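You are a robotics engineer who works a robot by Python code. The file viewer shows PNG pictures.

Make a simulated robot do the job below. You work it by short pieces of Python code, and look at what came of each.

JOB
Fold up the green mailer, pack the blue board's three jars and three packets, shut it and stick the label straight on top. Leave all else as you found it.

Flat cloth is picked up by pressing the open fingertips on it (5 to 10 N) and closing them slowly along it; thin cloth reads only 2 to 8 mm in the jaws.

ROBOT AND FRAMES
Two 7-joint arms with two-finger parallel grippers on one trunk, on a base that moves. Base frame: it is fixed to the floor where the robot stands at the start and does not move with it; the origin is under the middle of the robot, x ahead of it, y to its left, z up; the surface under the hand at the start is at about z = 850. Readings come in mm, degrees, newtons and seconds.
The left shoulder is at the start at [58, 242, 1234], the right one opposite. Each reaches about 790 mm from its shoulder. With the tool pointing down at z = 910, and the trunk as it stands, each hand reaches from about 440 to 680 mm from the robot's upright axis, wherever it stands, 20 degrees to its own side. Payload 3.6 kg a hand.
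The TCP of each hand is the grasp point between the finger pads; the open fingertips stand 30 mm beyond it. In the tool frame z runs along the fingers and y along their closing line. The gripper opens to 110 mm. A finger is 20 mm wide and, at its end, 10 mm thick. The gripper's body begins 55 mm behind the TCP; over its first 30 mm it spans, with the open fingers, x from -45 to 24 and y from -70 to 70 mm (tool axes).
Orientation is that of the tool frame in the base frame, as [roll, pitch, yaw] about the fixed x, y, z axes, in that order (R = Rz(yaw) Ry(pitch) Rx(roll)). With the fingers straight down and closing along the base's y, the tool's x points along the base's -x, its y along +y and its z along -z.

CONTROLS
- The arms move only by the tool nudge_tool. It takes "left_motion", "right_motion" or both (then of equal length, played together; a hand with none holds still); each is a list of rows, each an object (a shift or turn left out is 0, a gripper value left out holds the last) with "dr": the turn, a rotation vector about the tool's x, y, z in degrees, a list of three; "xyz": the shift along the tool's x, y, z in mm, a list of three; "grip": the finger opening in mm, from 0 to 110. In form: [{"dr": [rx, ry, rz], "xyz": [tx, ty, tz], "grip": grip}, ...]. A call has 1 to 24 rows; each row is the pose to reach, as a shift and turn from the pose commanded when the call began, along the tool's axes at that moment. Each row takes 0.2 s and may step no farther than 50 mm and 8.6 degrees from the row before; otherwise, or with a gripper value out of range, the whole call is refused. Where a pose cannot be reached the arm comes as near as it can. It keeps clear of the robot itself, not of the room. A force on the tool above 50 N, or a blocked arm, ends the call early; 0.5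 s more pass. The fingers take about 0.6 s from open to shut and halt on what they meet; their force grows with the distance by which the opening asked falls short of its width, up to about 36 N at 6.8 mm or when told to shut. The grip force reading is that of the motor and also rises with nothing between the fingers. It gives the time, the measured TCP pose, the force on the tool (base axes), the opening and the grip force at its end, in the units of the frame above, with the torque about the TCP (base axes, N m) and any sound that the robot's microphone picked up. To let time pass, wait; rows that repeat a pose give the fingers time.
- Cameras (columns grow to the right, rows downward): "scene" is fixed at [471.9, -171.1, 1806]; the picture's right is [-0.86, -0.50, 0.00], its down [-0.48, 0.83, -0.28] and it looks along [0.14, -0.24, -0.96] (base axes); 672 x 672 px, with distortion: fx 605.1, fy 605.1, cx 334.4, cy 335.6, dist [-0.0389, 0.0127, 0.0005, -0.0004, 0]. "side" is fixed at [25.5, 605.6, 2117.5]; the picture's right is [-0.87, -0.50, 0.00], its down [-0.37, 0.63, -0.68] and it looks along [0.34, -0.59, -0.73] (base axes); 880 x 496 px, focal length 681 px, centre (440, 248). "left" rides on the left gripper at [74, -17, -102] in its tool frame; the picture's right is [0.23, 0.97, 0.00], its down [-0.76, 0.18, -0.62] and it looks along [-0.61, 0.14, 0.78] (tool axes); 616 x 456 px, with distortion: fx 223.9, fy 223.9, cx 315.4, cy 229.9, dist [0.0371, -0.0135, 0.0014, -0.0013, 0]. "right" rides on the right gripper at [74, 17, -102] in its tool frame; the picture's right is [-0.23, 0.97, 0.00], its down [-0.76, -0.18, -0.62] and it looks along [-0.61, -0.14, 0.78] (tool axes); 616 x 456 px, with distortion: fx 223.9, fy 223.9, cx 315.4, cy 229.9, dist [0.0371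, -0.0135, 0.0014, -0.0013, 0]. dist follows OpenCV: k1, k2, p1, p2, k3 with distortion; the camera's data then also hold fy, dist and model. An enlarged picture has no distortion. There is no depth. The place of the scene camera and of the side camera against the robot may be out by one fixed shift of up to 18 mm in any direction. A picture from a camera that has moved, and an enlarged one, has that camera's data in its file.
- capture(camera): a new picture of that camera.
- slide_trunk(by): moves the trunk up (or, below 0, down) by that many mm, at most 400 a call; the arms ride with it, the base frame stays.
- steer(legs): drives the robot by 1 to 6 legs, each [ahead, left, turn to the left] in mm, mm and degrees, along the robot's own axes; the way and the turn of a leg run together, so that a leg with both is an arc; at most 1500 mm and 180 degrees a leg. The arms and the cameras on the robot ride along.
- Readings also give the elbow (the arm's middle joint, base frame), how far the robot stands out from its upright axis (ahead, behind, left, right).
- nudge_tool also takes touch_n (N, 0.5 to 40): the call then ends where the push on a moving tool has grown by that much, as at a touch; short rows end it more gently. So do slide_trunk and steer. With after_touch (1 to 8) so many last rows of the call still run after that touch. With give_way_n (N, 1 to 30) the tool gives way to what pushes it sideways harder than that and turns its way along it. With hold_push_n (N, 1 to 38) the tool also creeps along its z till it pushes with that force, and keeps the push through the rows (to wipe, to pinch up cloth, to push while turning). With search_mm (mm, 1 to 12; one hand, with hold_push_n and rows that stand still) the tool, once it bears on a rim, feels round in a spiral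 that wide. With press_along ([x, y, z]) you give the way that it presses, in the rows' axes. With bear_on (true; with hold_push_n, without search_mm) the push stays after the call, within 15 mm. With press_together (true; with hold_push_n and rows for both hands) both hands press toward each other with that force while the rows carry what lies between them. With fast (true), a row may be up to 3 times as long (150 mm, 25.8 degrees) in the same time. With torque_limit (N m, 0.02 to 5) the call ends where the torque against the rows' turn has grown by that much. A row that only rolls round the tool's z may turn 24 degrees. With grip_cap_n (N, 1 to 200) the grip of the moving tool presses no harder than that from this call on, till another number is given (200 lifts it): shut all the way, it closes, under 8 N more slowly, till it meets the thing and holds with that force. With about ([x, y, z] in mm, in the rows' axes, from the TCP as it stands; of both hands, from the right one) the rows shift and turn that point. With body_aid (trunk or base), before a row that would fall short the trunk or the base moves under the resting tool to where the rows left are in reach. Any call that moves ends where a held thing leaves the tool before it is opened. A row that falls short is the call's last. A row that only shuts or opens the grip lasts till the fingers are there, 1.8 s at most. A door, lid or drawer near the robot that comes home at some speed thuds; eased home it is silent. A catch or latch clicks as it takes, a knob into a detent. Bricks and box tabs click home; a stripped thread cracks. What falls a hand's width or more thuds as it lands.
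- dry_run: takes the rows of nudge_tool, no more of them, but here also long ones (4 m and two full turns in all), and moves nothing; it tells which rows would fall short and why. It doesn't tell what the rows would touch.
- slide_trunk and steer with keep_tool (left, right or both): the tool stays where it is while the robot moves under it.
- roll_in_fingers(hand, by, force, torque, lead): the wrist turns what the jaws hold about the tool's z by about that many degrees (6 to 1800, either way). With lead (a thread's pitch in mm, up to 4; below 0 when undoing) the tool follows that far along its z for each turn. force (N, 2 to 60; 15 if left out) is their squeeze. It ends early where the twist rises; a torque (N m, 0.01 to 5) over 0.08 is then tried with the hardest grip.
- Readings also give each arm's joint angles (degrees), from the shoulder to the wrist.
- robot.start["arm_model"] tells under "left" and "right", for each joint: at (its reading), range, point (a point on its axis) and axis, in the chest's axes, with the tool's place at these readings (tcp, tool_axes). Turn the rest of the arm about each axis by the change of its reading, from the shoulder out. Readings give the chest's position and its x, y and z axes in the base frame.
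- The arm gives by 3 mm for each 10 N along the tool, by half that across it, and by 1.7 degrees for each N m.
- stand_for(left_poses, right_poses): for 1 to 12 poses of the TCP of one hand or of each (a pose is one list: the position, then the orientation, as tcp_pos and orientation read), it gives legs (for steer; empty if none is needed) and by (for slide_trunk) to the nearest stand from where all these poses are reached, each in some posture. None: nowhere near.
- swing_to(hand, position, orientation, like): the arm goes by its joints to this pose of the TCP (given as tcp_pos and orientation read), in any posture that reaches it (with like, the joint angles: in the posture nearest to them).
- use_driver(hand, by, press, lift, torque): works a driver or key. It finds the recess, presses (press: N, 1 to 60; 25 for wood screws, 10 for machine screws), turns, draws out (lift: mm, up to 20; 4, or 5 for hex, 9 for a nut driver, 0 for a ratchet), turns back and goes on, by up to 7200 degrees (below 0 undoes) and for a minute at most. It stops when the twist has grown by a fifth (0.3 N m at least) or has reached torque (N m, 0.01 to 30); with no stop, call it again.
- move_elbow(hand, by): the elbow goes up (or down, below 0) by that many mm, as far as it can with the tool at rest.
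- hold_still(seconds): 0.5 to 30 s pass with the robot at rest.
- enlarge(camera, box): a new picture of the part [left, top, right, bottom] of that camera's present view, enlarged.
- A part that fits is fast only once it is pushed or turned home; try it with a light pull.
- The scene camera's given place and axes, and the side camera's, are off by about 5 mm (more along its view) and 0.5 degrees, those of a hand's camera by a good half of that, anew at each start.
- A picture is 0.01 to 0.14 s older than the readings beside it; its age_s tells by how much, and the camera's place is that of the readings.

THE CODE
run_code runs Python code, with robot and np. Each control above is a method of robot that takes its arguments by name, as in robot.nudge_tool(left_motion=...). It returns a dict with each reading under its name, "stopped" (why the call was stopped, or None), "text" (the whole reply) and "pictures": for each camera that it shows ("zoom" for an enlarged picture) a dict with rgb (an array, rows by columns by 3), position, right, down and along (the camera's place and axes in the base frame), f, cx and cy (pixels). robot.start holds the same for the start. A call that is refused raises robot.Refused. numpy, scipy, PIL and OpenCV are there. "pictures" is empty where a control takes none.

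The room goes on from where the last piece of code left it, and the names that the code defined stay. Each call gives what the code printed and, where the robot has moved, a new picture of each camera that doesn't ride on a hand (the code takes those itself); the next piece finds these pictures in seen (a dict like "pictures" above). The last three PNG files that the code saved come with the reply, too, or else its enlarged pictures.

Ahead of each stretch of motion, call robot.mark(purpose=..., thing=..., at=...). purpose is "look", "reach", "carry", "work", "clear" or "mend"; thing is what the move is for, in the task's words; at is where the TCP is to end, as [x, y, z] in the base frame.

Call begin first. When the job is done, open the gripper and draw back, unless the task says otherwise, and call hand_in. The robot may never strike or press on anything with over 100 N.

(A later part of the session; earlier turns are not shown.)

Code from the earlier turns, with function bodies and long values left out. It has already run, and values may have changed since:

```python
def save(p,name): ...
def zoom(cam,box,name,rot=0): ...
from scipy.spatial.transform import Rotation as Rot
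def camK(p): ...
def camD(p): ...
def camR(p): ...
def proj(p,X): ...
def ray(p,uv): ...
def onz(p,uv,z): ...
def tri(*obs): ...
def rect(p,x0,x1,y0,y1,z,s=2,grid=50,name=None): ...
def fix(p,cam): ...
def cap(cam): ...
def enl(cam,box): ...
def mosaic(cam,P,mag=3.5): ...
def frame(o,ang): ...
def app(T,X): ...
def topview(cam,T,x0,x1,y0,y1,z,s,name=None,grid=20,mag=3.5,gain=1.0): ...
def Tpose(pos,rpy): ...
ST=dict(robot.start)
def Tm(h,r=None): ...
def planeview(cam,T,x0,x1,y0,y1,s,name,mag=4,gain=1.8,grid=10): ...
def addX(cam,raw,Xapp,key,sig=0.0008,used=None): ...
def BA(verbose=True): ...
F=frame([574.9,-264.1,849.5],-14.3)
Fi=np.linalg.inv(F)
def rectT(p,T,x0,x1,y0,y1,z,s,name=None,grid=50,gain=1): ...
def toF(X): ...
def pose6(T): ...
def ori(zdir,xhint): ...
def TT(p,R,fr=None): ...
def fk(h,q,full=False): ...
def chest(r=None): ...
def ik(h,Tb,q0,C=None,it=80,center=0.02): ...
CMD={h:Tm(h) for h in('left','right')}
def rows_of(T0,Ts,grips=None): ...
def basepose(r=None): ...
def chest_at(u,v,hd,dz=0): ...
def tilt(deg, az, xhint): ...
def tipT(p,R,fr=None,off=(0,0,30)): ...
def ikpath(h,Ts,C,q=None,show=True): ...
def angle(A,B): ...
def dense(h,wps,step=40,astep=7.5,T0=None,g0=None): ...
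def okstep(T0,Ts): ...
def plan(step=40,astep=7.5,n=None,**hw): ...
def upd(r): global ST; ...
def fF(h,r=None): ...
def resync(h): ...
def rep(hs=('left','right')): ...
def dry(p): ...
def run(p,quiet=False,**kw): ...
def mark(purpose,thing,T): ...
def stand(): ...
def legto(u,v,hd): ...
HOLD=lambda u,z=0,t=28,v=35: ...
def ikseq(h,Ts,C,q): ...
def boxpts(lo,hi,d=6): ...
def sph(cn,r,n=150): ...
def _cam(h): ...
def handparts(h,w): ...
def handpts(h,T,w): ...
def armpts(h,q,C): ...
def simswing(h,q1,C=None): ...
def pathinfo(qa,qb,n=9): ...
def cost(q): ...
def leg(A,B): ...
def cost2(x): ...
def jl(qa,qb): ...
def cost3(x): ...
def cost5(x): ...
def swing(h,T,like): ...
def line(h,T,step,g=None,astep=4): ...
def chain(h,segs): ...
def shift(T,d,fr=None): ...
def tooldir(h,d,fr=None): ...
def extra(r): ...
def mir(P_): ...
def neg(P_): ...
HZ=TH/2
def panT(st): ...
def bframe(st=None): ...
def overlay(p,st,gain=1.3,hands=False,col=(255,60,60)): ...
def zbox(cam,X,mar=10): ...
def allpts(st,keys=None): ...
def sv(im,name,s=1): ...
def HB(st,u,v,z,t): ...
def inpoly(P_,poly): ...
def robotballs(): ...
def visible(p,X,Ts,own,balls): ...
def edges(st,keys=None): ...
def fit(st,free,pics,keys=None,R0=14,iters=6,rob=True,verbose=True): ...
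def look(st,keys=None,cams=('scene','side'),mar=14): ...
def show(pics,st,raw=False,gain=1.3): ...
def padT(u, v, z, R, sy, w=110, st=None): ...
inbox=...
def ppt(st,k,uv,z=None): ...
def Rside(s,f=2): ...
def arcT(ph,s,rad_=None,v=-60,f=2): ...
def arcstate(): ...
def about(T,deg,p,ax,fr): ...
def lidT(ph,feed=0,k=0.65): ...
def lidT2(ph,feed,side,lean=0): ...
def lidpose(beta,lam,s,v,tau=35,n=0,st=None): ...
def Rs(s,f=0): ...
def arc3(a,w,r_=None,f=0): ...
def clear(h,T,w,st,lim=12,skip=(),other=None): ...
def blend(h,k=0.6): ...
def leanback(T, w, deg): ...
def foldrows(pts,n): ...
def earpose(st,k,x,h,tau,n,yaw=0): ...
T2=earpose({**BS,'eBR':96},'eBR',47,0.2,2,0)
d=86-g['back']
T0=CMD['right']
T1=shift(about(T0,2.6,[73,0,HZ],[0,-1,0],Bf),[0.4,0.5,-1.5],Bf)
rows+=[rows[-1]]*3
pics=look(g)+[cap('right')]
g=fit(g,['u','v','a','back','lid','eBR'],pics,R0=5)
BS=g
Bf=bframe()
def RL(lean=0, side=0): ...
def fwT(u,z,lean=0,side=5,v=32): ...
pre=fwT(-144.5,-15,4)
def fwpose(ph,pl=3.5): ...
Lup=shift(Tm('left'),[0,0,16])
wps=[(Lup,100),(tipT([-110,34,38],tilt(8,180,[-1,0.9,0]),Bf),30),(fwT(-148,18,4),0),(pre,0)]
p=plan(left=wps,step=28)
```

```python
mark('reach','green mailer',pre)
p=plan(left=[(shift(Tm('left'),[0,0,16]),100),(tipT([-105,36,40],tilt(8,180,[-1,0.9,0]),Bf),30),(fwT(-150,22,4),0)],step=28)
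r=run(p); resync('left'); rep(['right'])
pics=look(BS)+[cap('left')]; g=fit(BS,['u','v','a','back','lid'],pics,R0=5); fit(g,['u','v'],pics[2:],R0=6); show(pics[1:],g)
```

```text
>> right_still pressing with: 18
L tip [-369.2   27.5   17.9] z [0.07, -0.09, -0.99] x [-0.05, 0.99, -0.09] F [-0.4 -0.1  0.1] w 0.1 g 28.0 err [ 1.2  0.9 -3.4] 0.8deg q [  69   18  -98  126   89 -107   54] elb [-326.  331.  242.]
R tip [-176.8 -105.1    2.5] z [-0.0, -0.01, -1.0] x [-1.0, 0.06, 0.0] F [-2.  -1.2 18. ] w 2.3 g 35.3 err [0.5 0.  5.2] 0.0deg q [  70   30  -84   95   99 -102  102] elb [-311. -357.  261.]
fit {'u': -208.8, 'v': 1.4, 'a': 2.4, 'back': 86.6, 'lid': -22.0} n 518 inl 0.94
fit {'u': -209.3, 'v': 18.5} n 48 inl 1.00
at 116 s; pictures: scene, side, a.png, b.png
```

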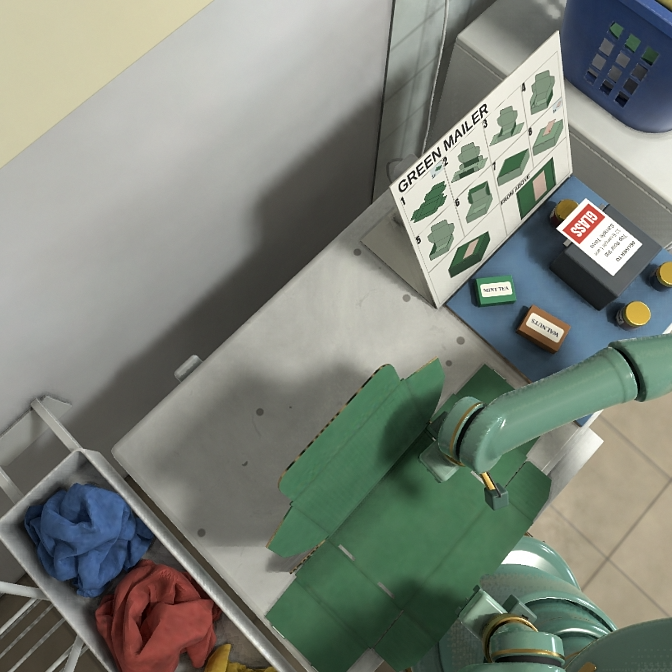

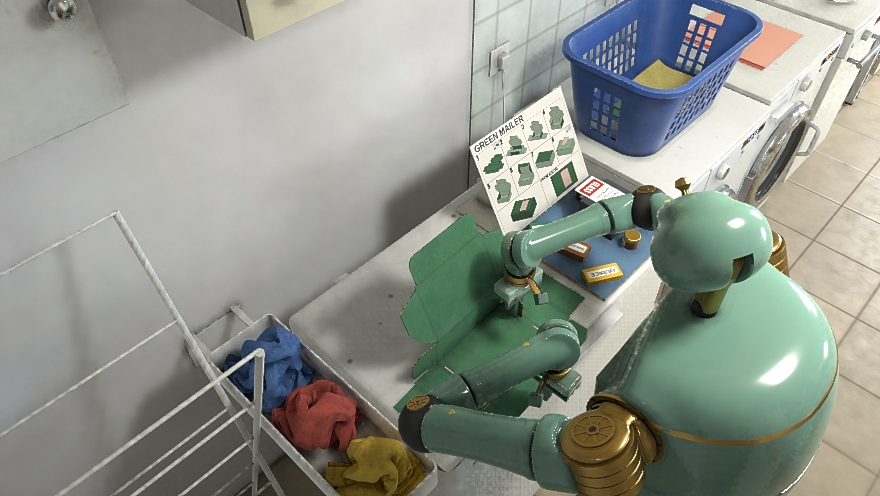

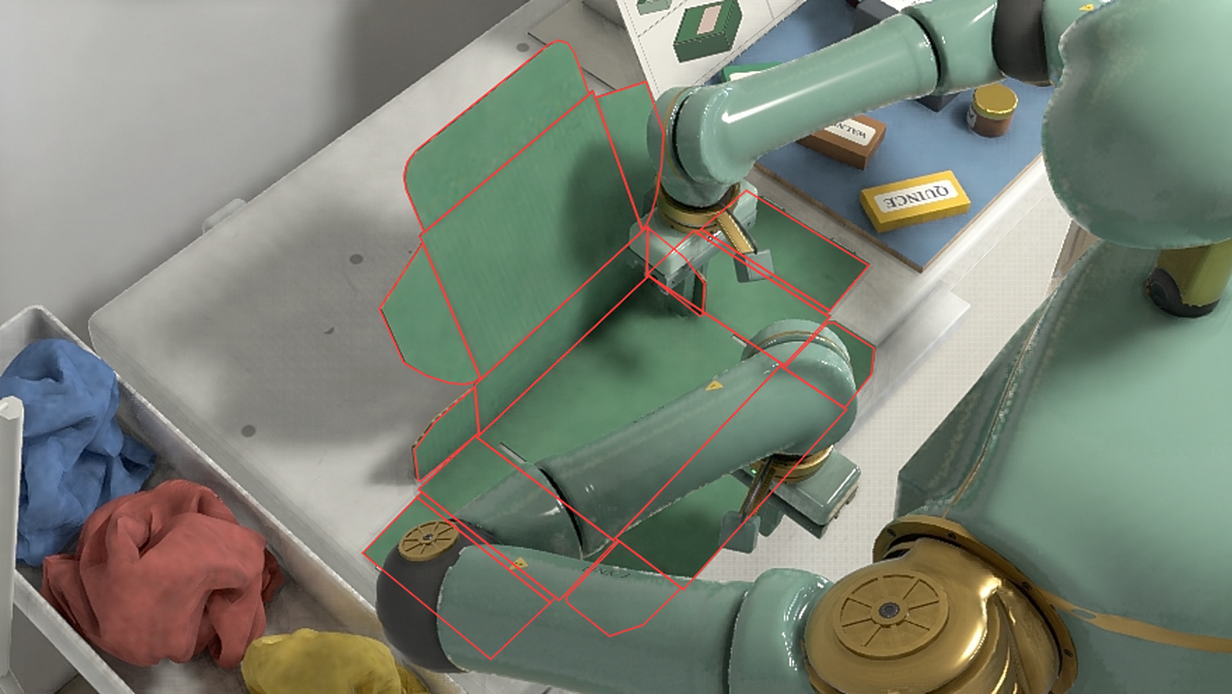

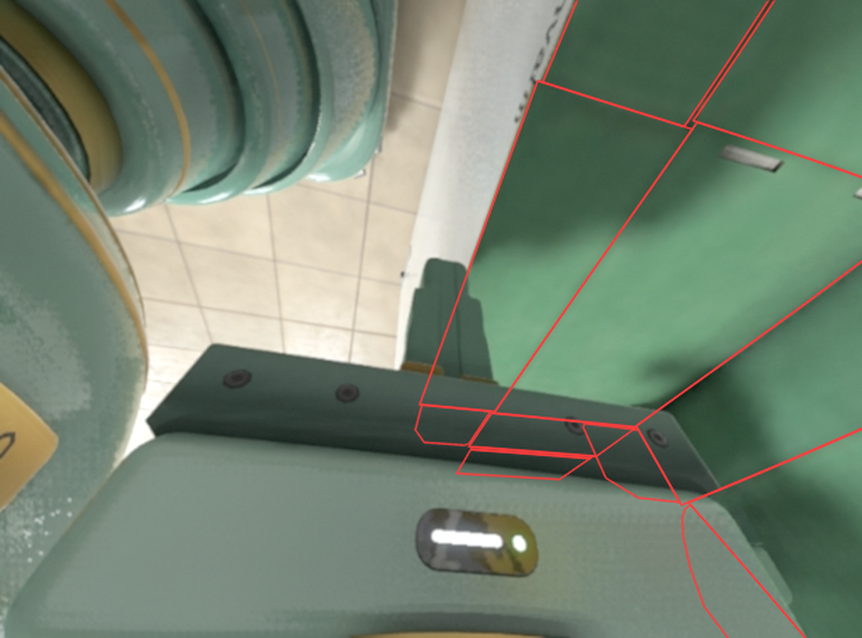

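```python
BS=g; Bf=bframe()
rows=chain('left',[(fwT(-145,-15,4),12),(fwpose(0),2.2)])+[(fwpose(a),0.) for a in (1.5,4,8,13,19,26,34,42,50)]
mark('work','green mailer',fwpose(146))
r=run({'left':rows}); rep(['right'])
g={**BS,'front':53}; pics=look(g)+[cap('right'),cap('left')]; g=fit(g,['u','v','a','front'],pics,R0=10); show(pics[:3],g)
```

```text
>> right_still pressing with: 18
L tip [-335.7   29.6   36.2] z [0.07, -0.08, -0.99] x [-0.04, 1.0, -0.08] F [-6.2  3.6 -0.2] w 0.1 g 28.1 err [-1.2  1.4 -0.4] 0.5deg q [  73   19  -94  122   94 -107   48] elb [-318.  332.  257.]
R tip [-177.5 -106.5    3.8] z [-0.0, -0.0, -1.0] x [-1.0, 0.07, 0.0] F [ 3.2 -0.4 18.6] w 2.3 g 36.0 err [-0.3 -1.5  6.5] 0.4deg q [  70   31  -84   95   99 -102  102] elb [-314. -360.  260.]
fit {'u': -207.0, 'v': 1.2, 'a': 1.6, 'front': 49.0} n 638 inl 0.87
at 120 s; pictures: scene, side, a.png, b.png, c.png
```

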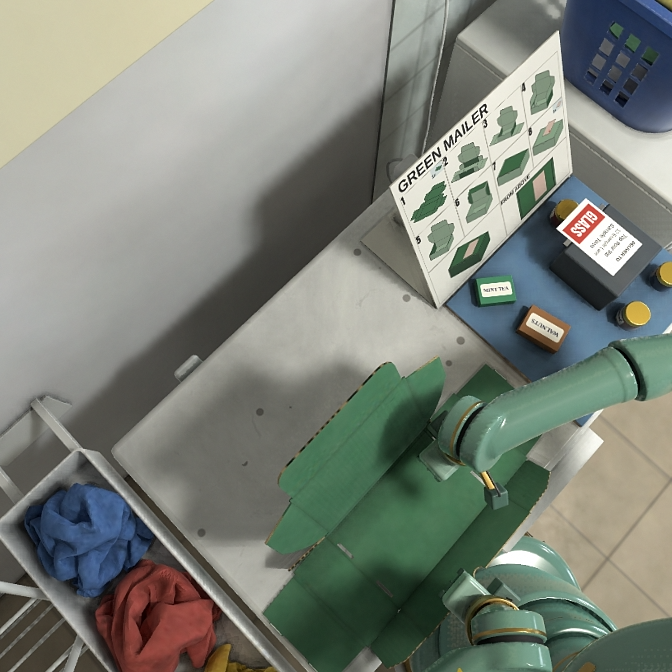

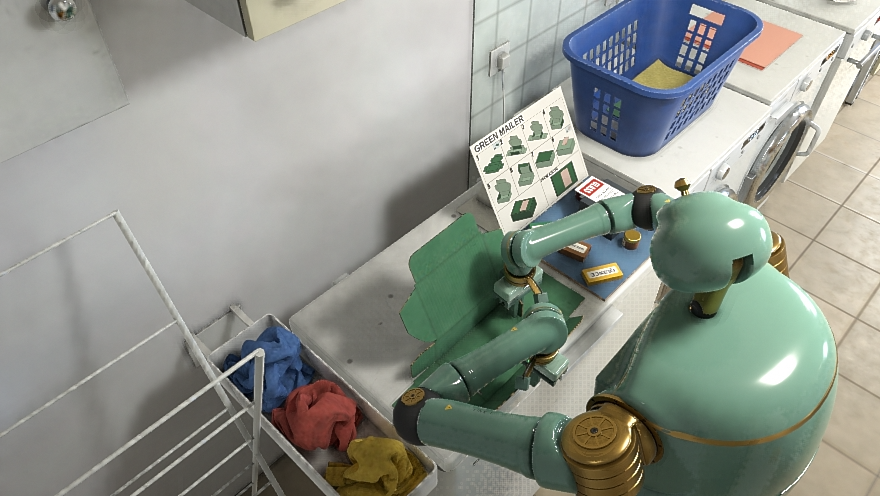

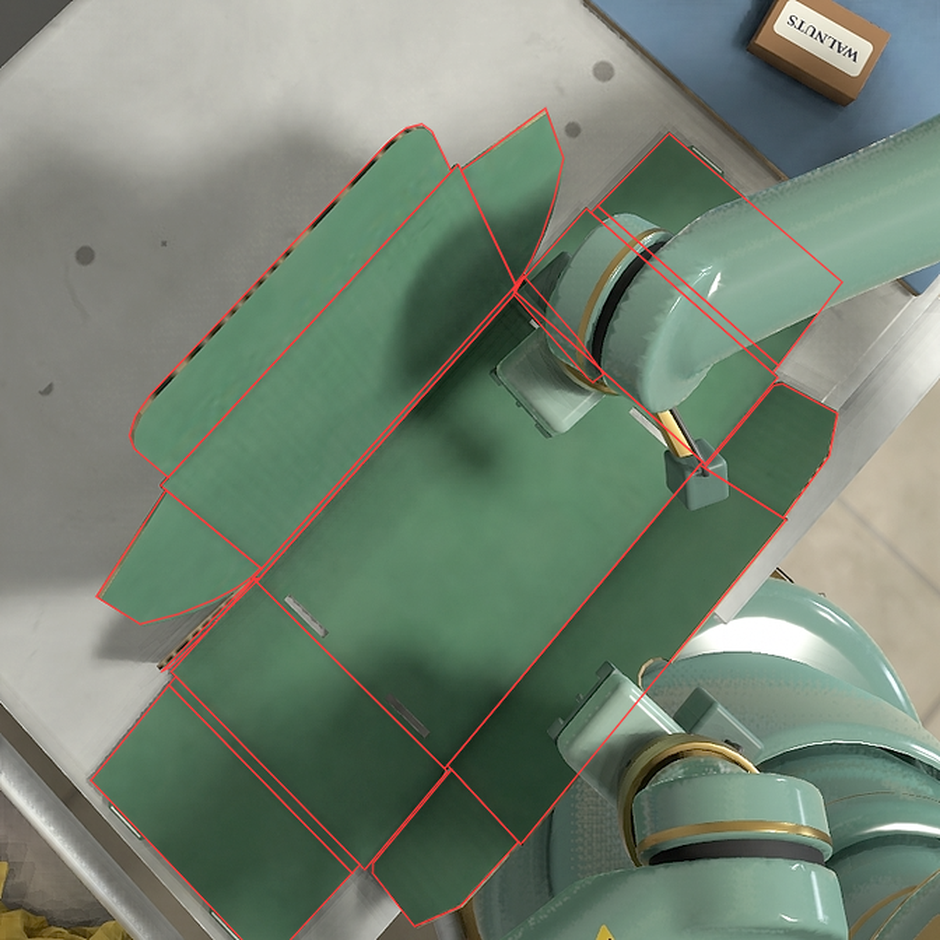

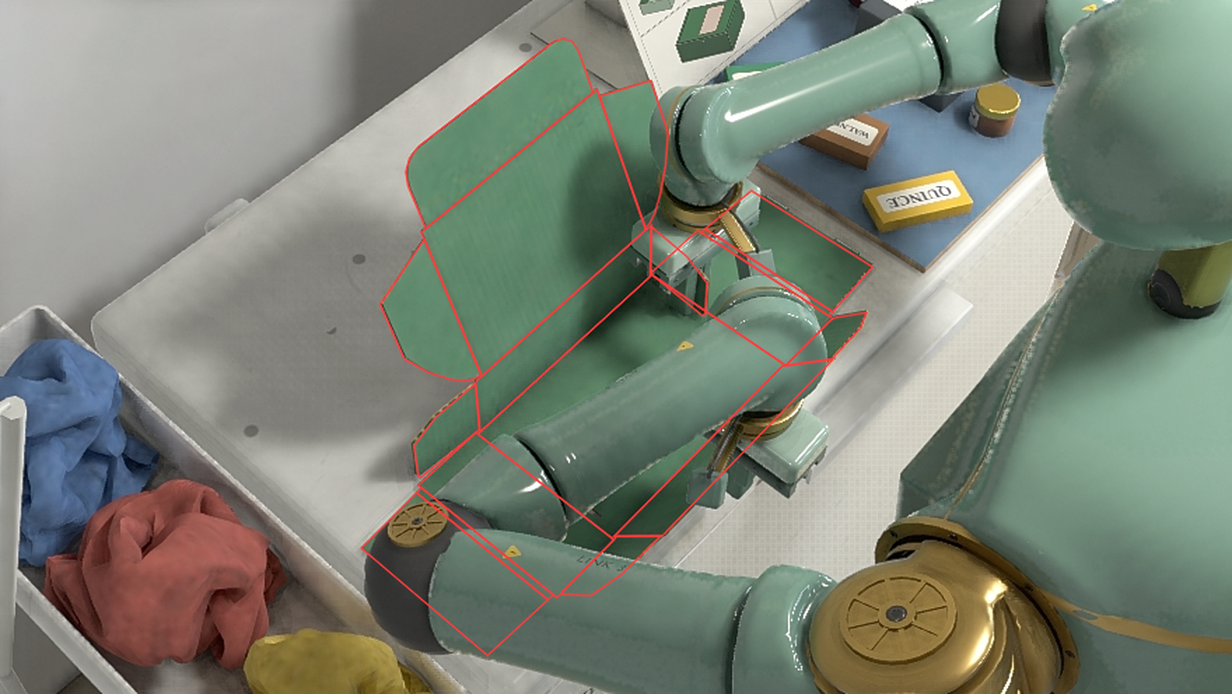

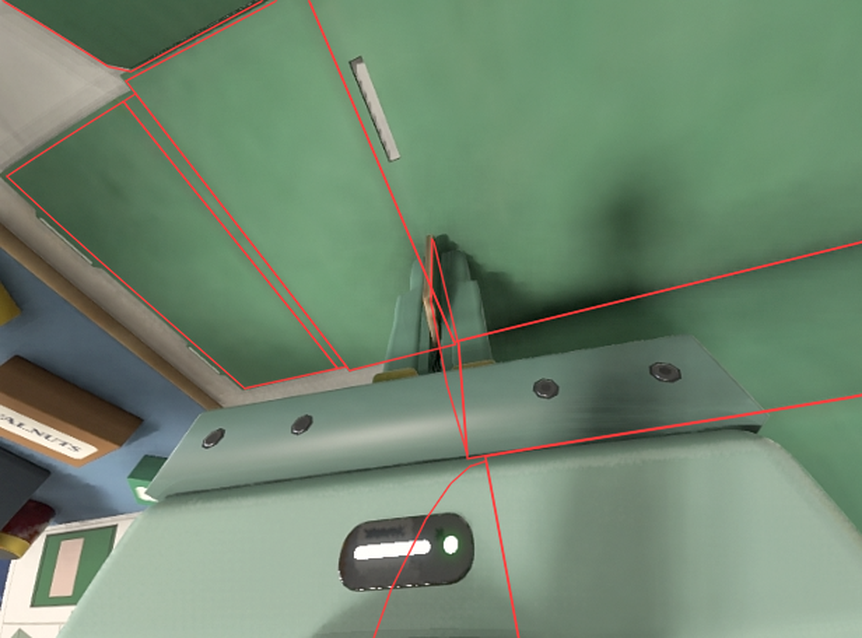

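```python
BS=g; Bf=bframe()
rows=[(fwpose(a,1.5),0.) for a in (57,65,73,81,89,97,105,113,121,128,135,141,145,148)]; rows+=[rows[-1]]*3
mark('work','green mailer',rows[-1][0])
r=run({'left':rows}); rep(['right'])
g={**BS,'front':143,'eFL':-10,'eFR':-10}; pics=look(g)+[cap('right'),cap('left')]; g=fit(g,['u','v','a','front','eFL','eFR'],pics,R0=8); show(pics[:3],g)
```

```text
>> left_mean force: [-7.9, 4.23, 7.31] ; right_mean force: [4.49, -2.11, 17.82] ; right_still pressing with: 18
L tip [-246.6   31.2   36.6] z [-0.0, -0.08, -1.0] x [-0.03, 1.0, -0.08] F [-7.5  0.9  6.9] w 0.1 g 28.1 err [-3.3 -1.1  4. ] 0.3deg q [  73   18  -87  102  101 -104   25] elb [-316.  330.  266.]
R tip [-177.2 -106.8    3.8] z [-0.0, -0.0, -1.0] x [-1.0, 0.07, 0.0] F [ 4.8 -1.7 17.7] w 2.3 g 35.9 err [-0.  -1.7  6.5] 0.6deg q [  70   30  -84   95   99 -102  103] elb [-313. -360.  260.]
fit {'u': -205.9, 'v': 1.6, 'a': 1.0, 'front': 141.1, 'eFL': -205.1, 'eFR': -17.7} n 554 inl 0.90
at 123 s; pictures: scene, side, a.png, b.png, c.png
```

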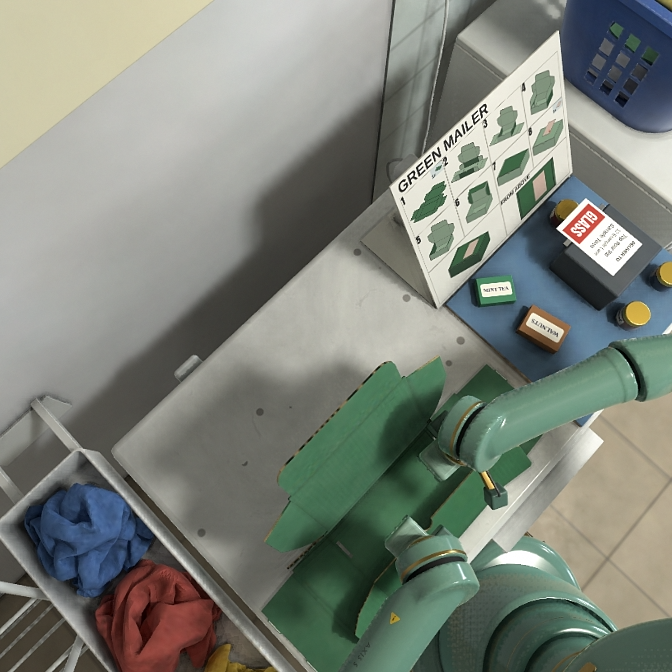

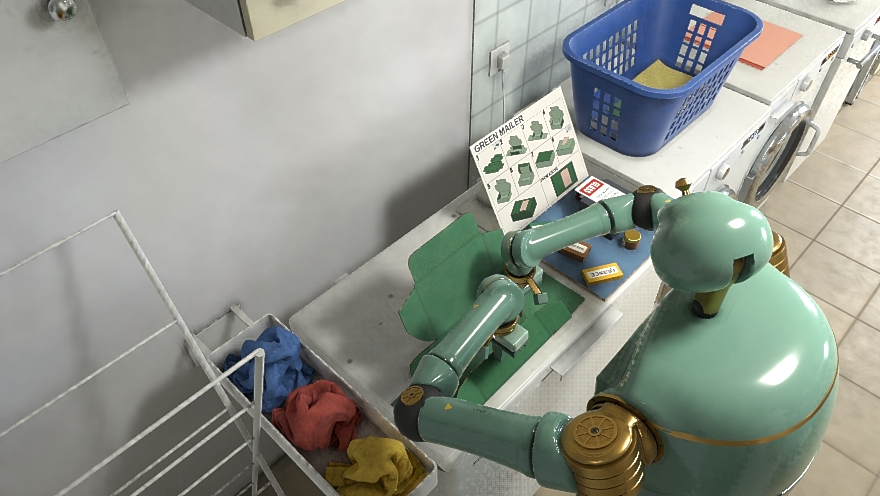

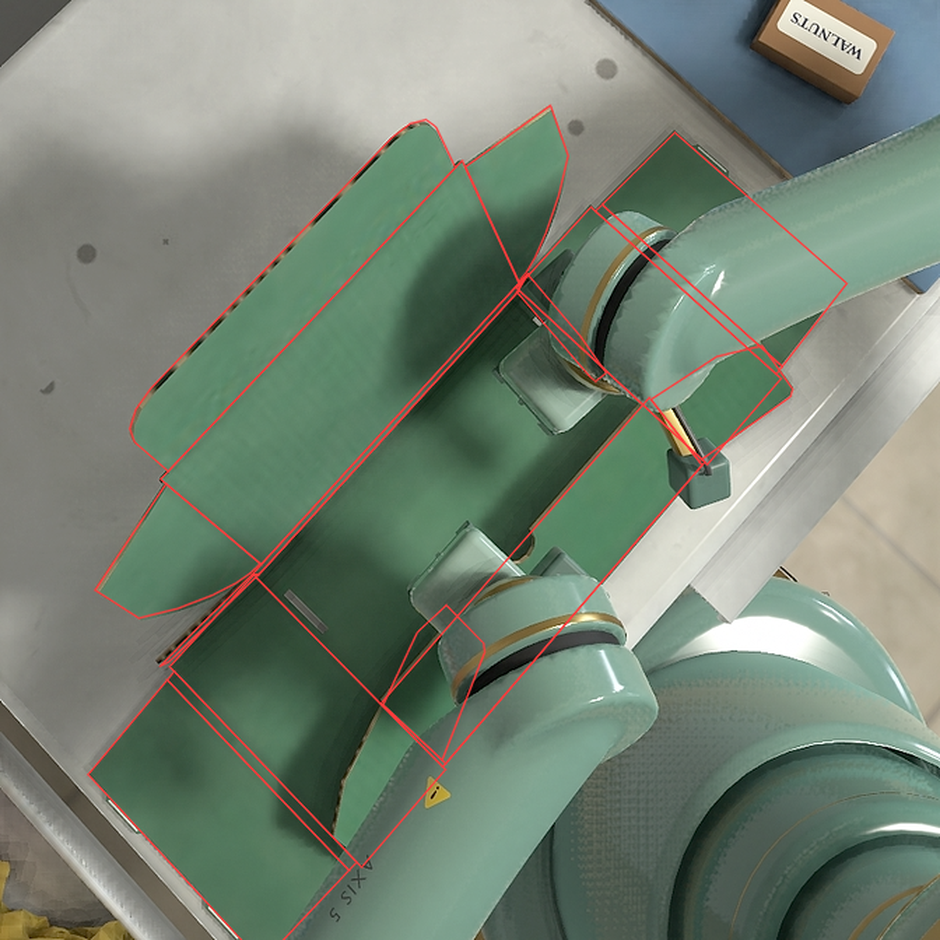

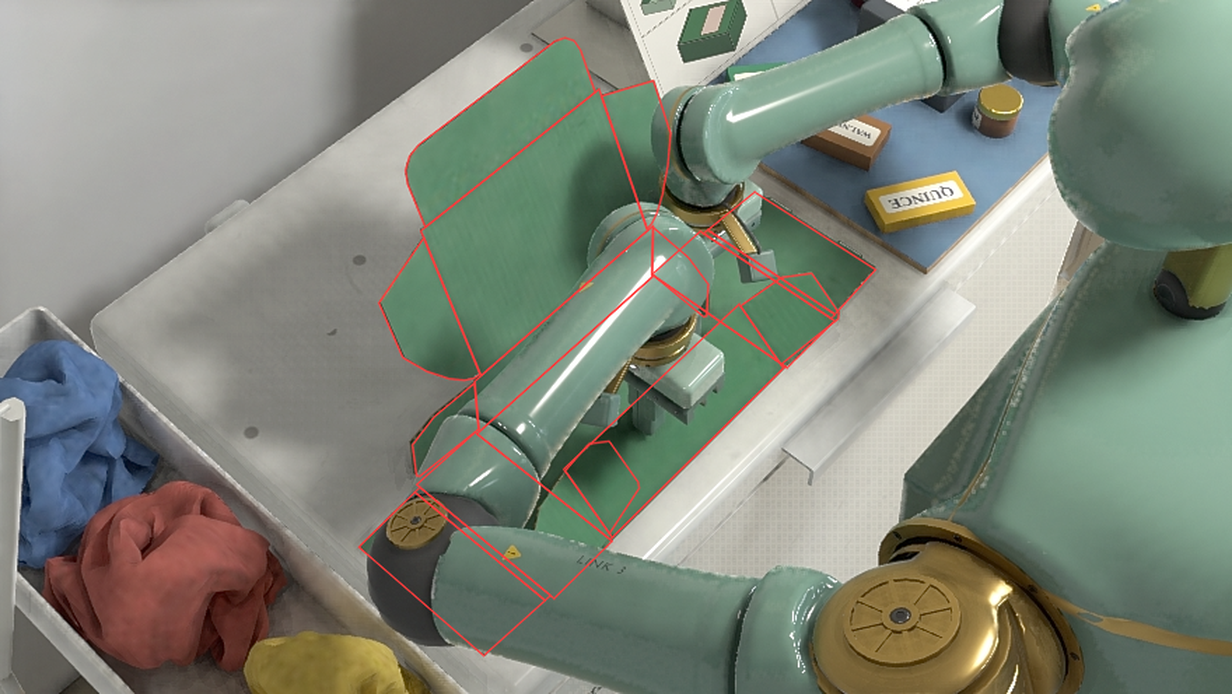

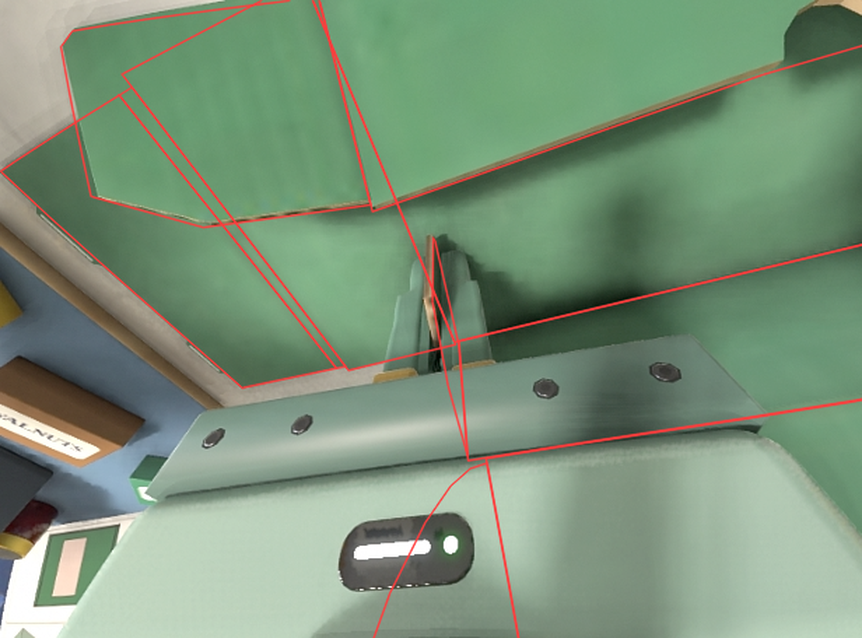

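```python
g['eFL']=-17; BS=g; Bf=bframe()
T0=CMD['left']; T1=shift(T0,[1.5,0,-6],Bf)
rows=line('left',T1,2); rows+=[rows[-1]]*10
r=run({'left':rows}); rep(['right'])
pics=[zbox('scene',allpts(BS,['front','eFR','base'])),cap('right')]; g=fit({**BS,'front':145,'eFR':-22},['front','eFR'],pics,R0=6)
```

```text
>> left_mean force: [-6.48, 2.21, 10.41] ; right_mean force: [4.56, -1.66, 17.66] ; right_still pressing with: 18
L tip [-244.3   31.    32.6] z [0.0, -0.09, -1.0] x [-0.02, 1.0, -0.09] F [-6.7  1.   9.7] w 0.1 g 28.0 err [-2.6 -1.3  6. ] 0.2deg q [  72   18  -87  102  100 -103   24] elb [-314.  331.  263.]
R tip [-177.1 -106.8    3.8] z [0.0, -0.0, -1.0] x [-1.0, 0.07, -0.0] F [ 4.8  0.6 17.6] w 2.3 g 35.6 err [-0.  -1.7  6.5] 0.6deg q [  70   30  -84   95   99 -102  103] elb [-313. -360.  260.]
fit {'front': 144.5, 'eFR': -27.5} n 147 inl 0.90
at 126 s; pictures: scene, side, 332_zoom.png
```

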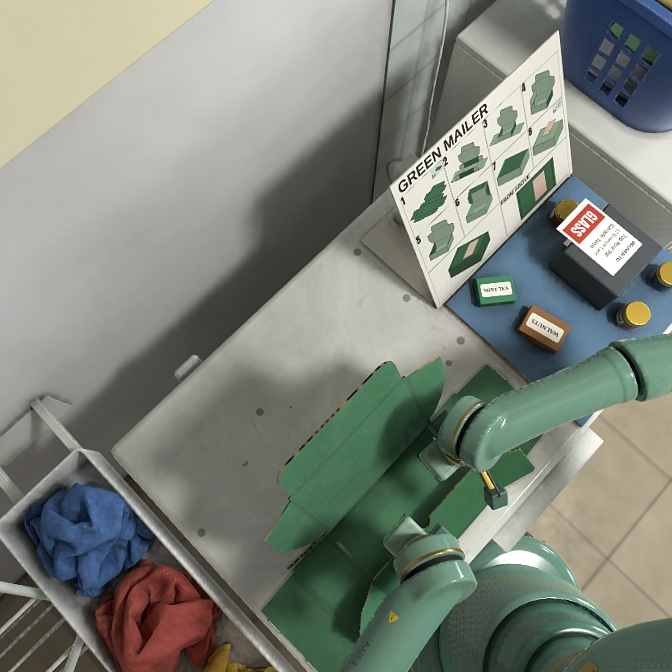

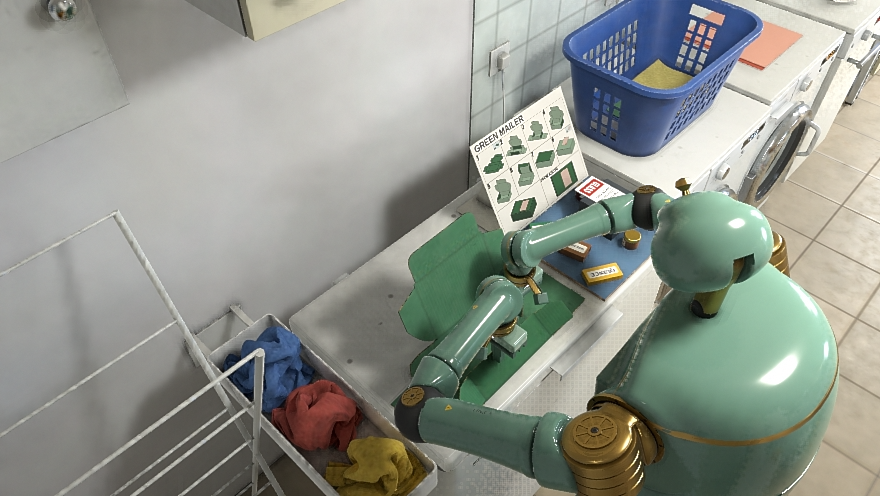

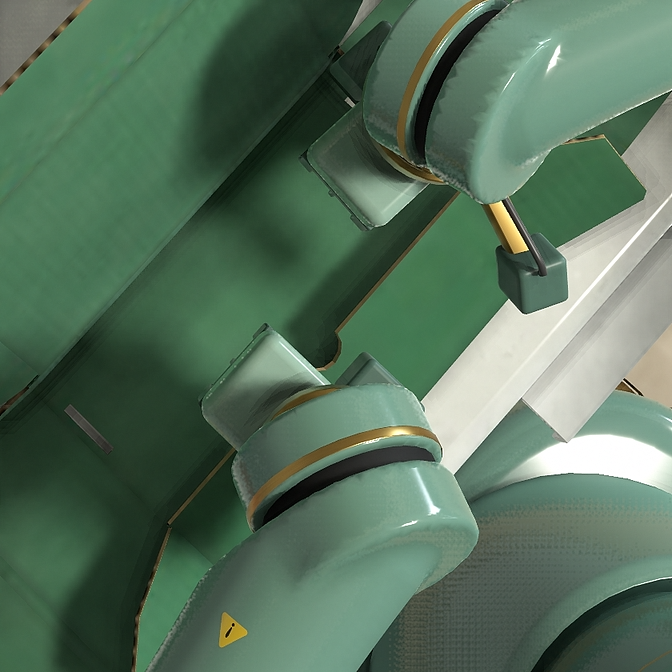

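```python
BS={**g,'eFL':-27}
rows=[(fwpose(a,0),0.) for a in np.arange(156.5,172,1.5)]
print(app(np.linalg.inv(Bf)@CMD['left'],[0,10,30]),app(np.linalg.inv(Bf)@rows[0][0],[0,10,30]))
mark('work','green mailer',rows[-1][0])
r=run({'left':rows},touch_n=12); rep(['right'])
pics=[zbox('scene',allpts(BS,['front','eFR','base'])),cap('right'),zbox('side',allpts(BS,['front','eFR','base']))]; g=fit({**BS,'front':157,'eFR':-50},['front','eFR'],pics,R0=10); show(pics,g)
```

```text
[-25.2  31.4  26.6] [-21.2  32.   25.2]
  >> right_still pressing with: 18
L tip [-236.9   31.6   20.1] z [-0.0, -0.09, -1.0] x [-0.02, 1.0, -0.09] F [-8.8 -0.6 16.2] w 0.1 g 28.2 err [-3.5 -1.4  9.1] 0.4deg q [  71   18  -86   99   98 -102   21] elb [-320.  327.  252.]
R tip [-176.7 -106.3    3.2] z [-0.0, -0.0, -1.0] x [-1.0, 0.08, 0.0] F [ 5.9 -0.5 17. ] w 2.3 g 36.0 err [ 0.4 -1.3  5.9] 0.9deg q [  70   30  -84   95   99 -102  103] elb [-313. -360.  260.]
fit {'front': 160.1, 'eFR': -224.4} n 284 inl 0.88
at 129 s; pictures: scene, side, a.png, b.png, c.png
```

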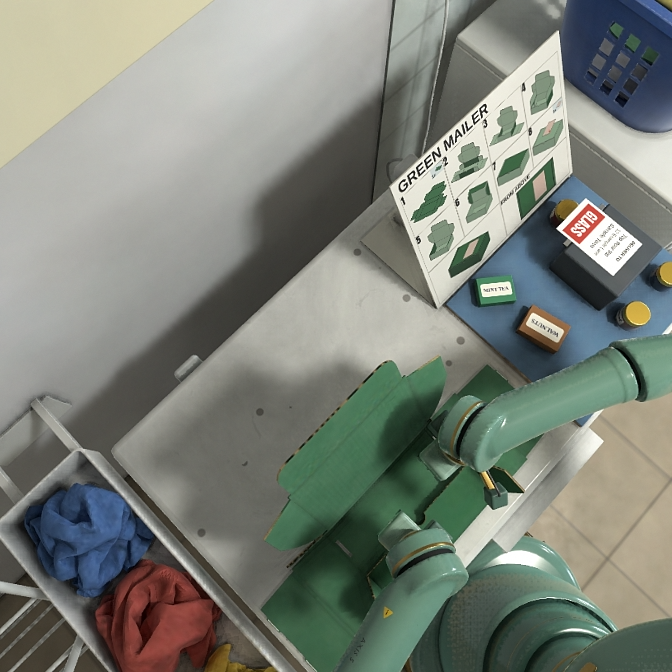

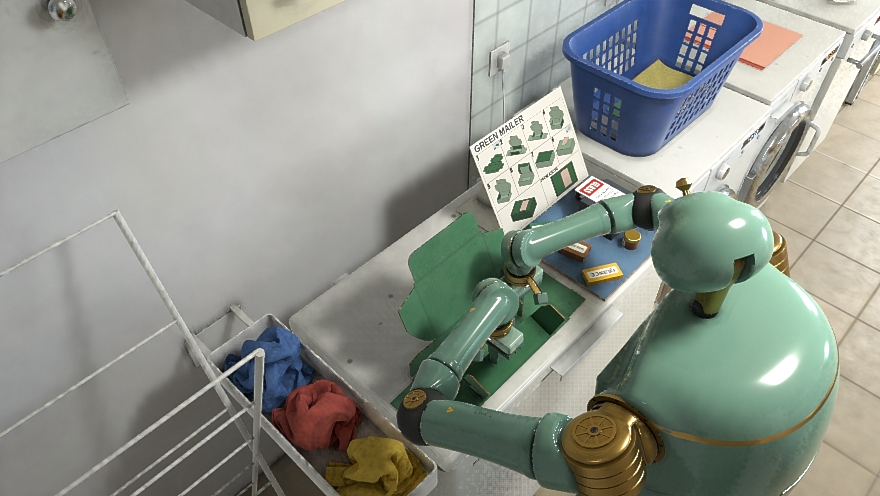

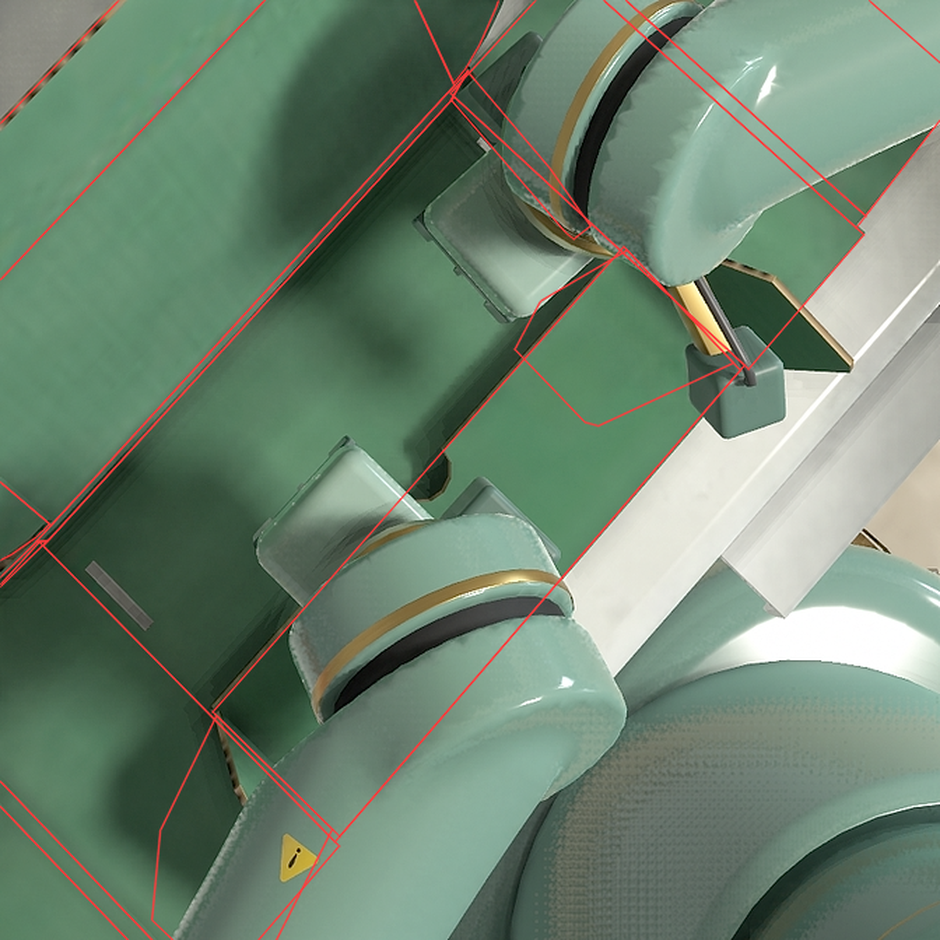

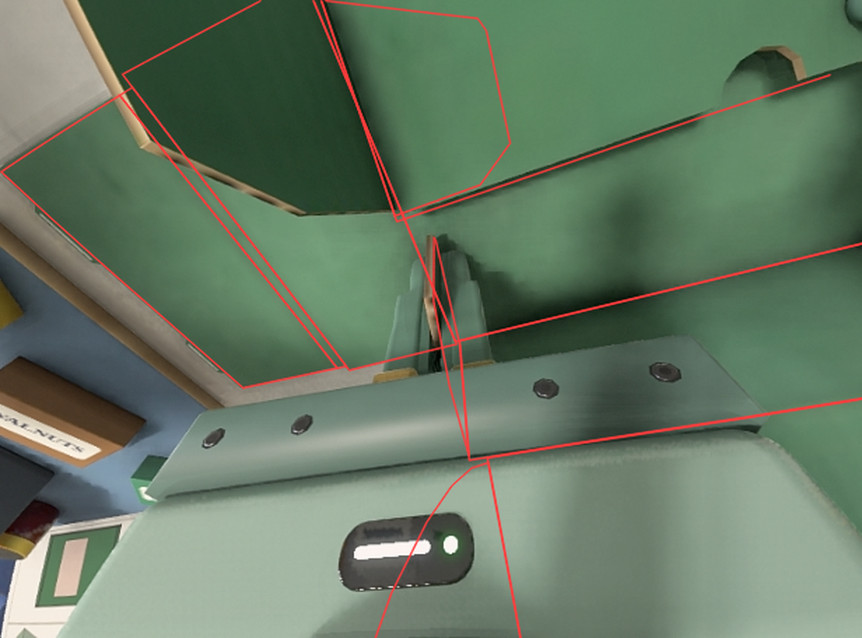

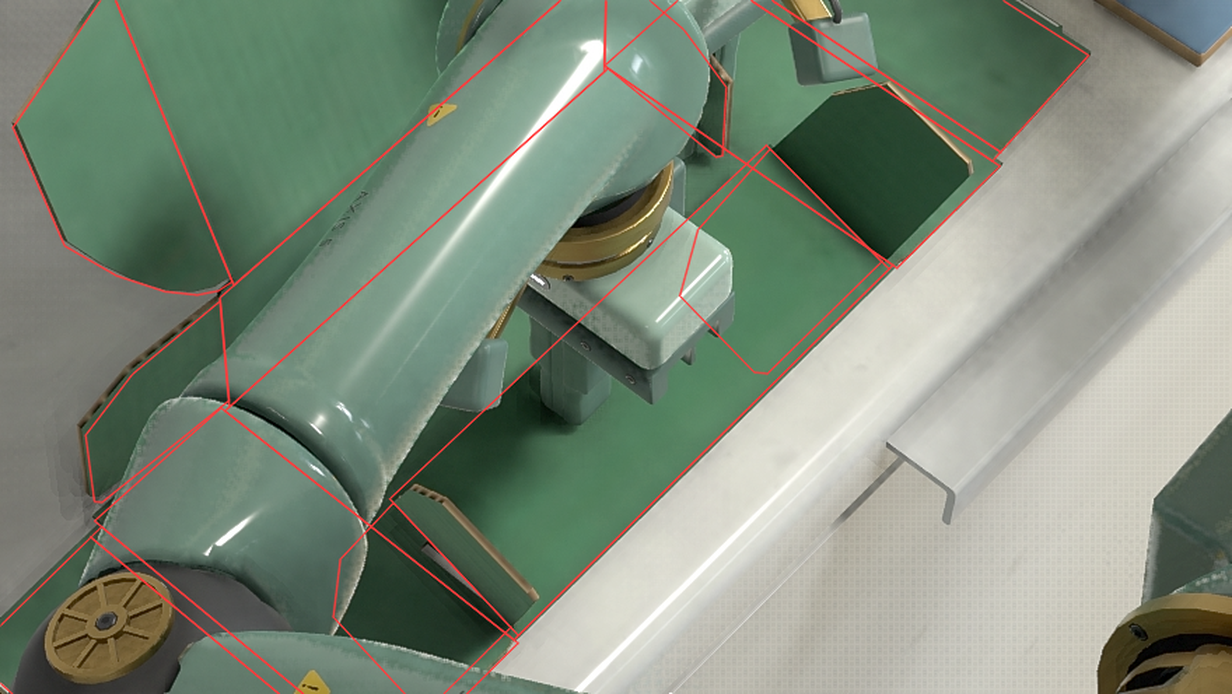

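```python
import inspect
BS.update(front=160,eFL=-70,eFR=-70)
P0=look(BS)
save(P0[0],'a.png'); save(P0[1],'b.png'); save(cap('left'),'c.png')
```

```text
at 129 s; pictures: a.png, b.png, c.png
```

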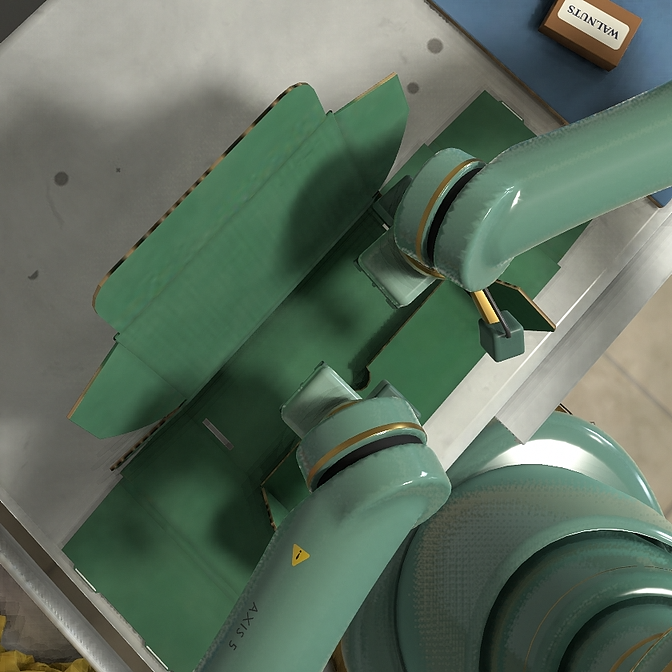

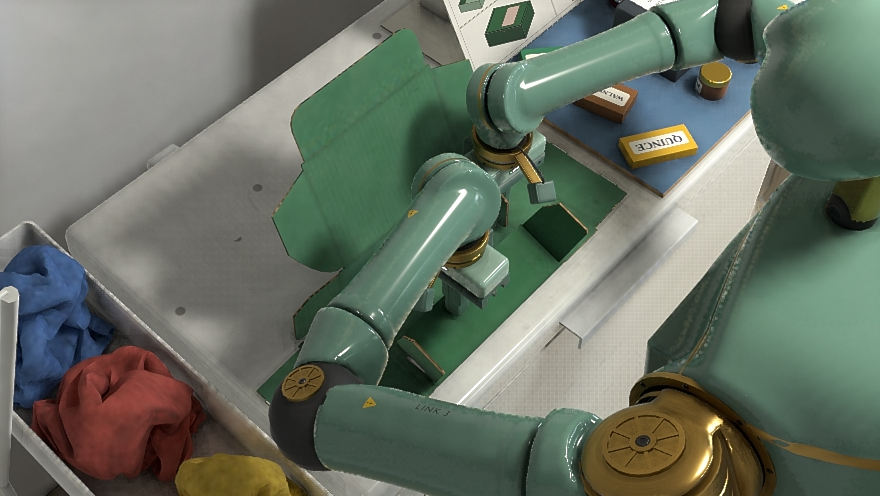

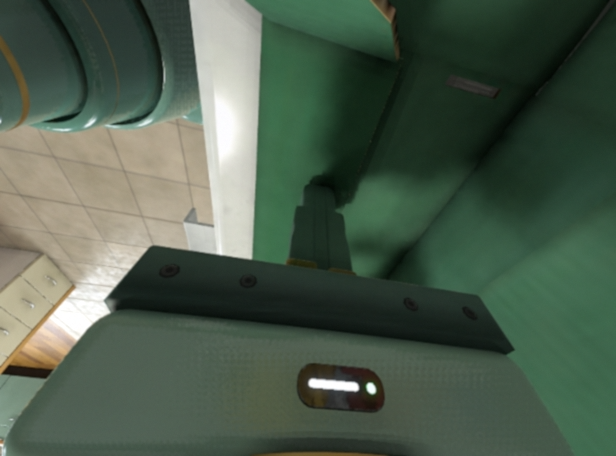

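```python
rep()
angs=np.arange(165,64,-8.)
Ts=[fwpose(a,0) for a in angs]
for a,T in zip(angs,Ts): print(a, app(Fi@T,[0,0,30]).round(1))
Tend=Ts[-1]
mark('clear','mailer front wall',Tend)
r=run({'left':[(T,None) for T in Ts]})
BS.update(front=80,eFL=-35,eFR=-35)
P0=look(BS)
save(P0[0],'a.png'); save(P0[1],'b.png'); save(cap('left'),'c.png')
```

```text
L tip [-236.9   31.6   20.1] z [-0.0, -0.09, -1.0] x [-0.02, 1.0, -0.09] F [-8.8 -0.6 16.2] w 0.1 g 28.2 err [-3.5 -1.4  9.1] 0.4deg q [  71   18  -86   99   98 -102   21] elb [-320.  327.  252.]
R tip [-176.7 -106.3    3.2] z [-0.0, -0.0, -1.0] x [-1.0, 0.08, 0.0] F [ 5.9 -0.5 17. ] w 2.3 g 36.0 err [ 0.4 -1.3  5.9] 0.9deg q [  70   30  -84   95   99 -102  103] elb [-313. -360.  260.]
165.0 [-234.7   33.1   17.3]
157.0 [-237.5   33.1   24.8]
149.0 [-241.2   33.    31.8]
141.0 [-245.9   32.9   38.2]
133.0 [-251.5   32.8   43.9]
125.0 [-257.7   32.7   48.8]
117.0 [-264.6   32.6   52.7]
109.0 [-272.    32.5   55.7]
101.0 [-279.7   32.3   57.6]
93.0 [-287.6   32.2   57.9]
85.0 [-295.9   32.    56. ]
77.0 [-304.9   31.8   53. ]
69.0 [-314.4   31.6   48.7]
  >> right_still pressing with: 18
L tip [-313.6   30.4   49.5] z [0.07, -0.09, -0.99] x [-0.01, 1.0, -0.09] F [ 0.6 -0.   0.2] w 0.1 g 27.5 err [ 1.  -1.3  0.8] 0.4deg q [  74   20  -92  120   97 -107   43] elb [-315.  340.  267.]
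at 132 s; pictures: scene, side, a.png, b.png, c.png
```

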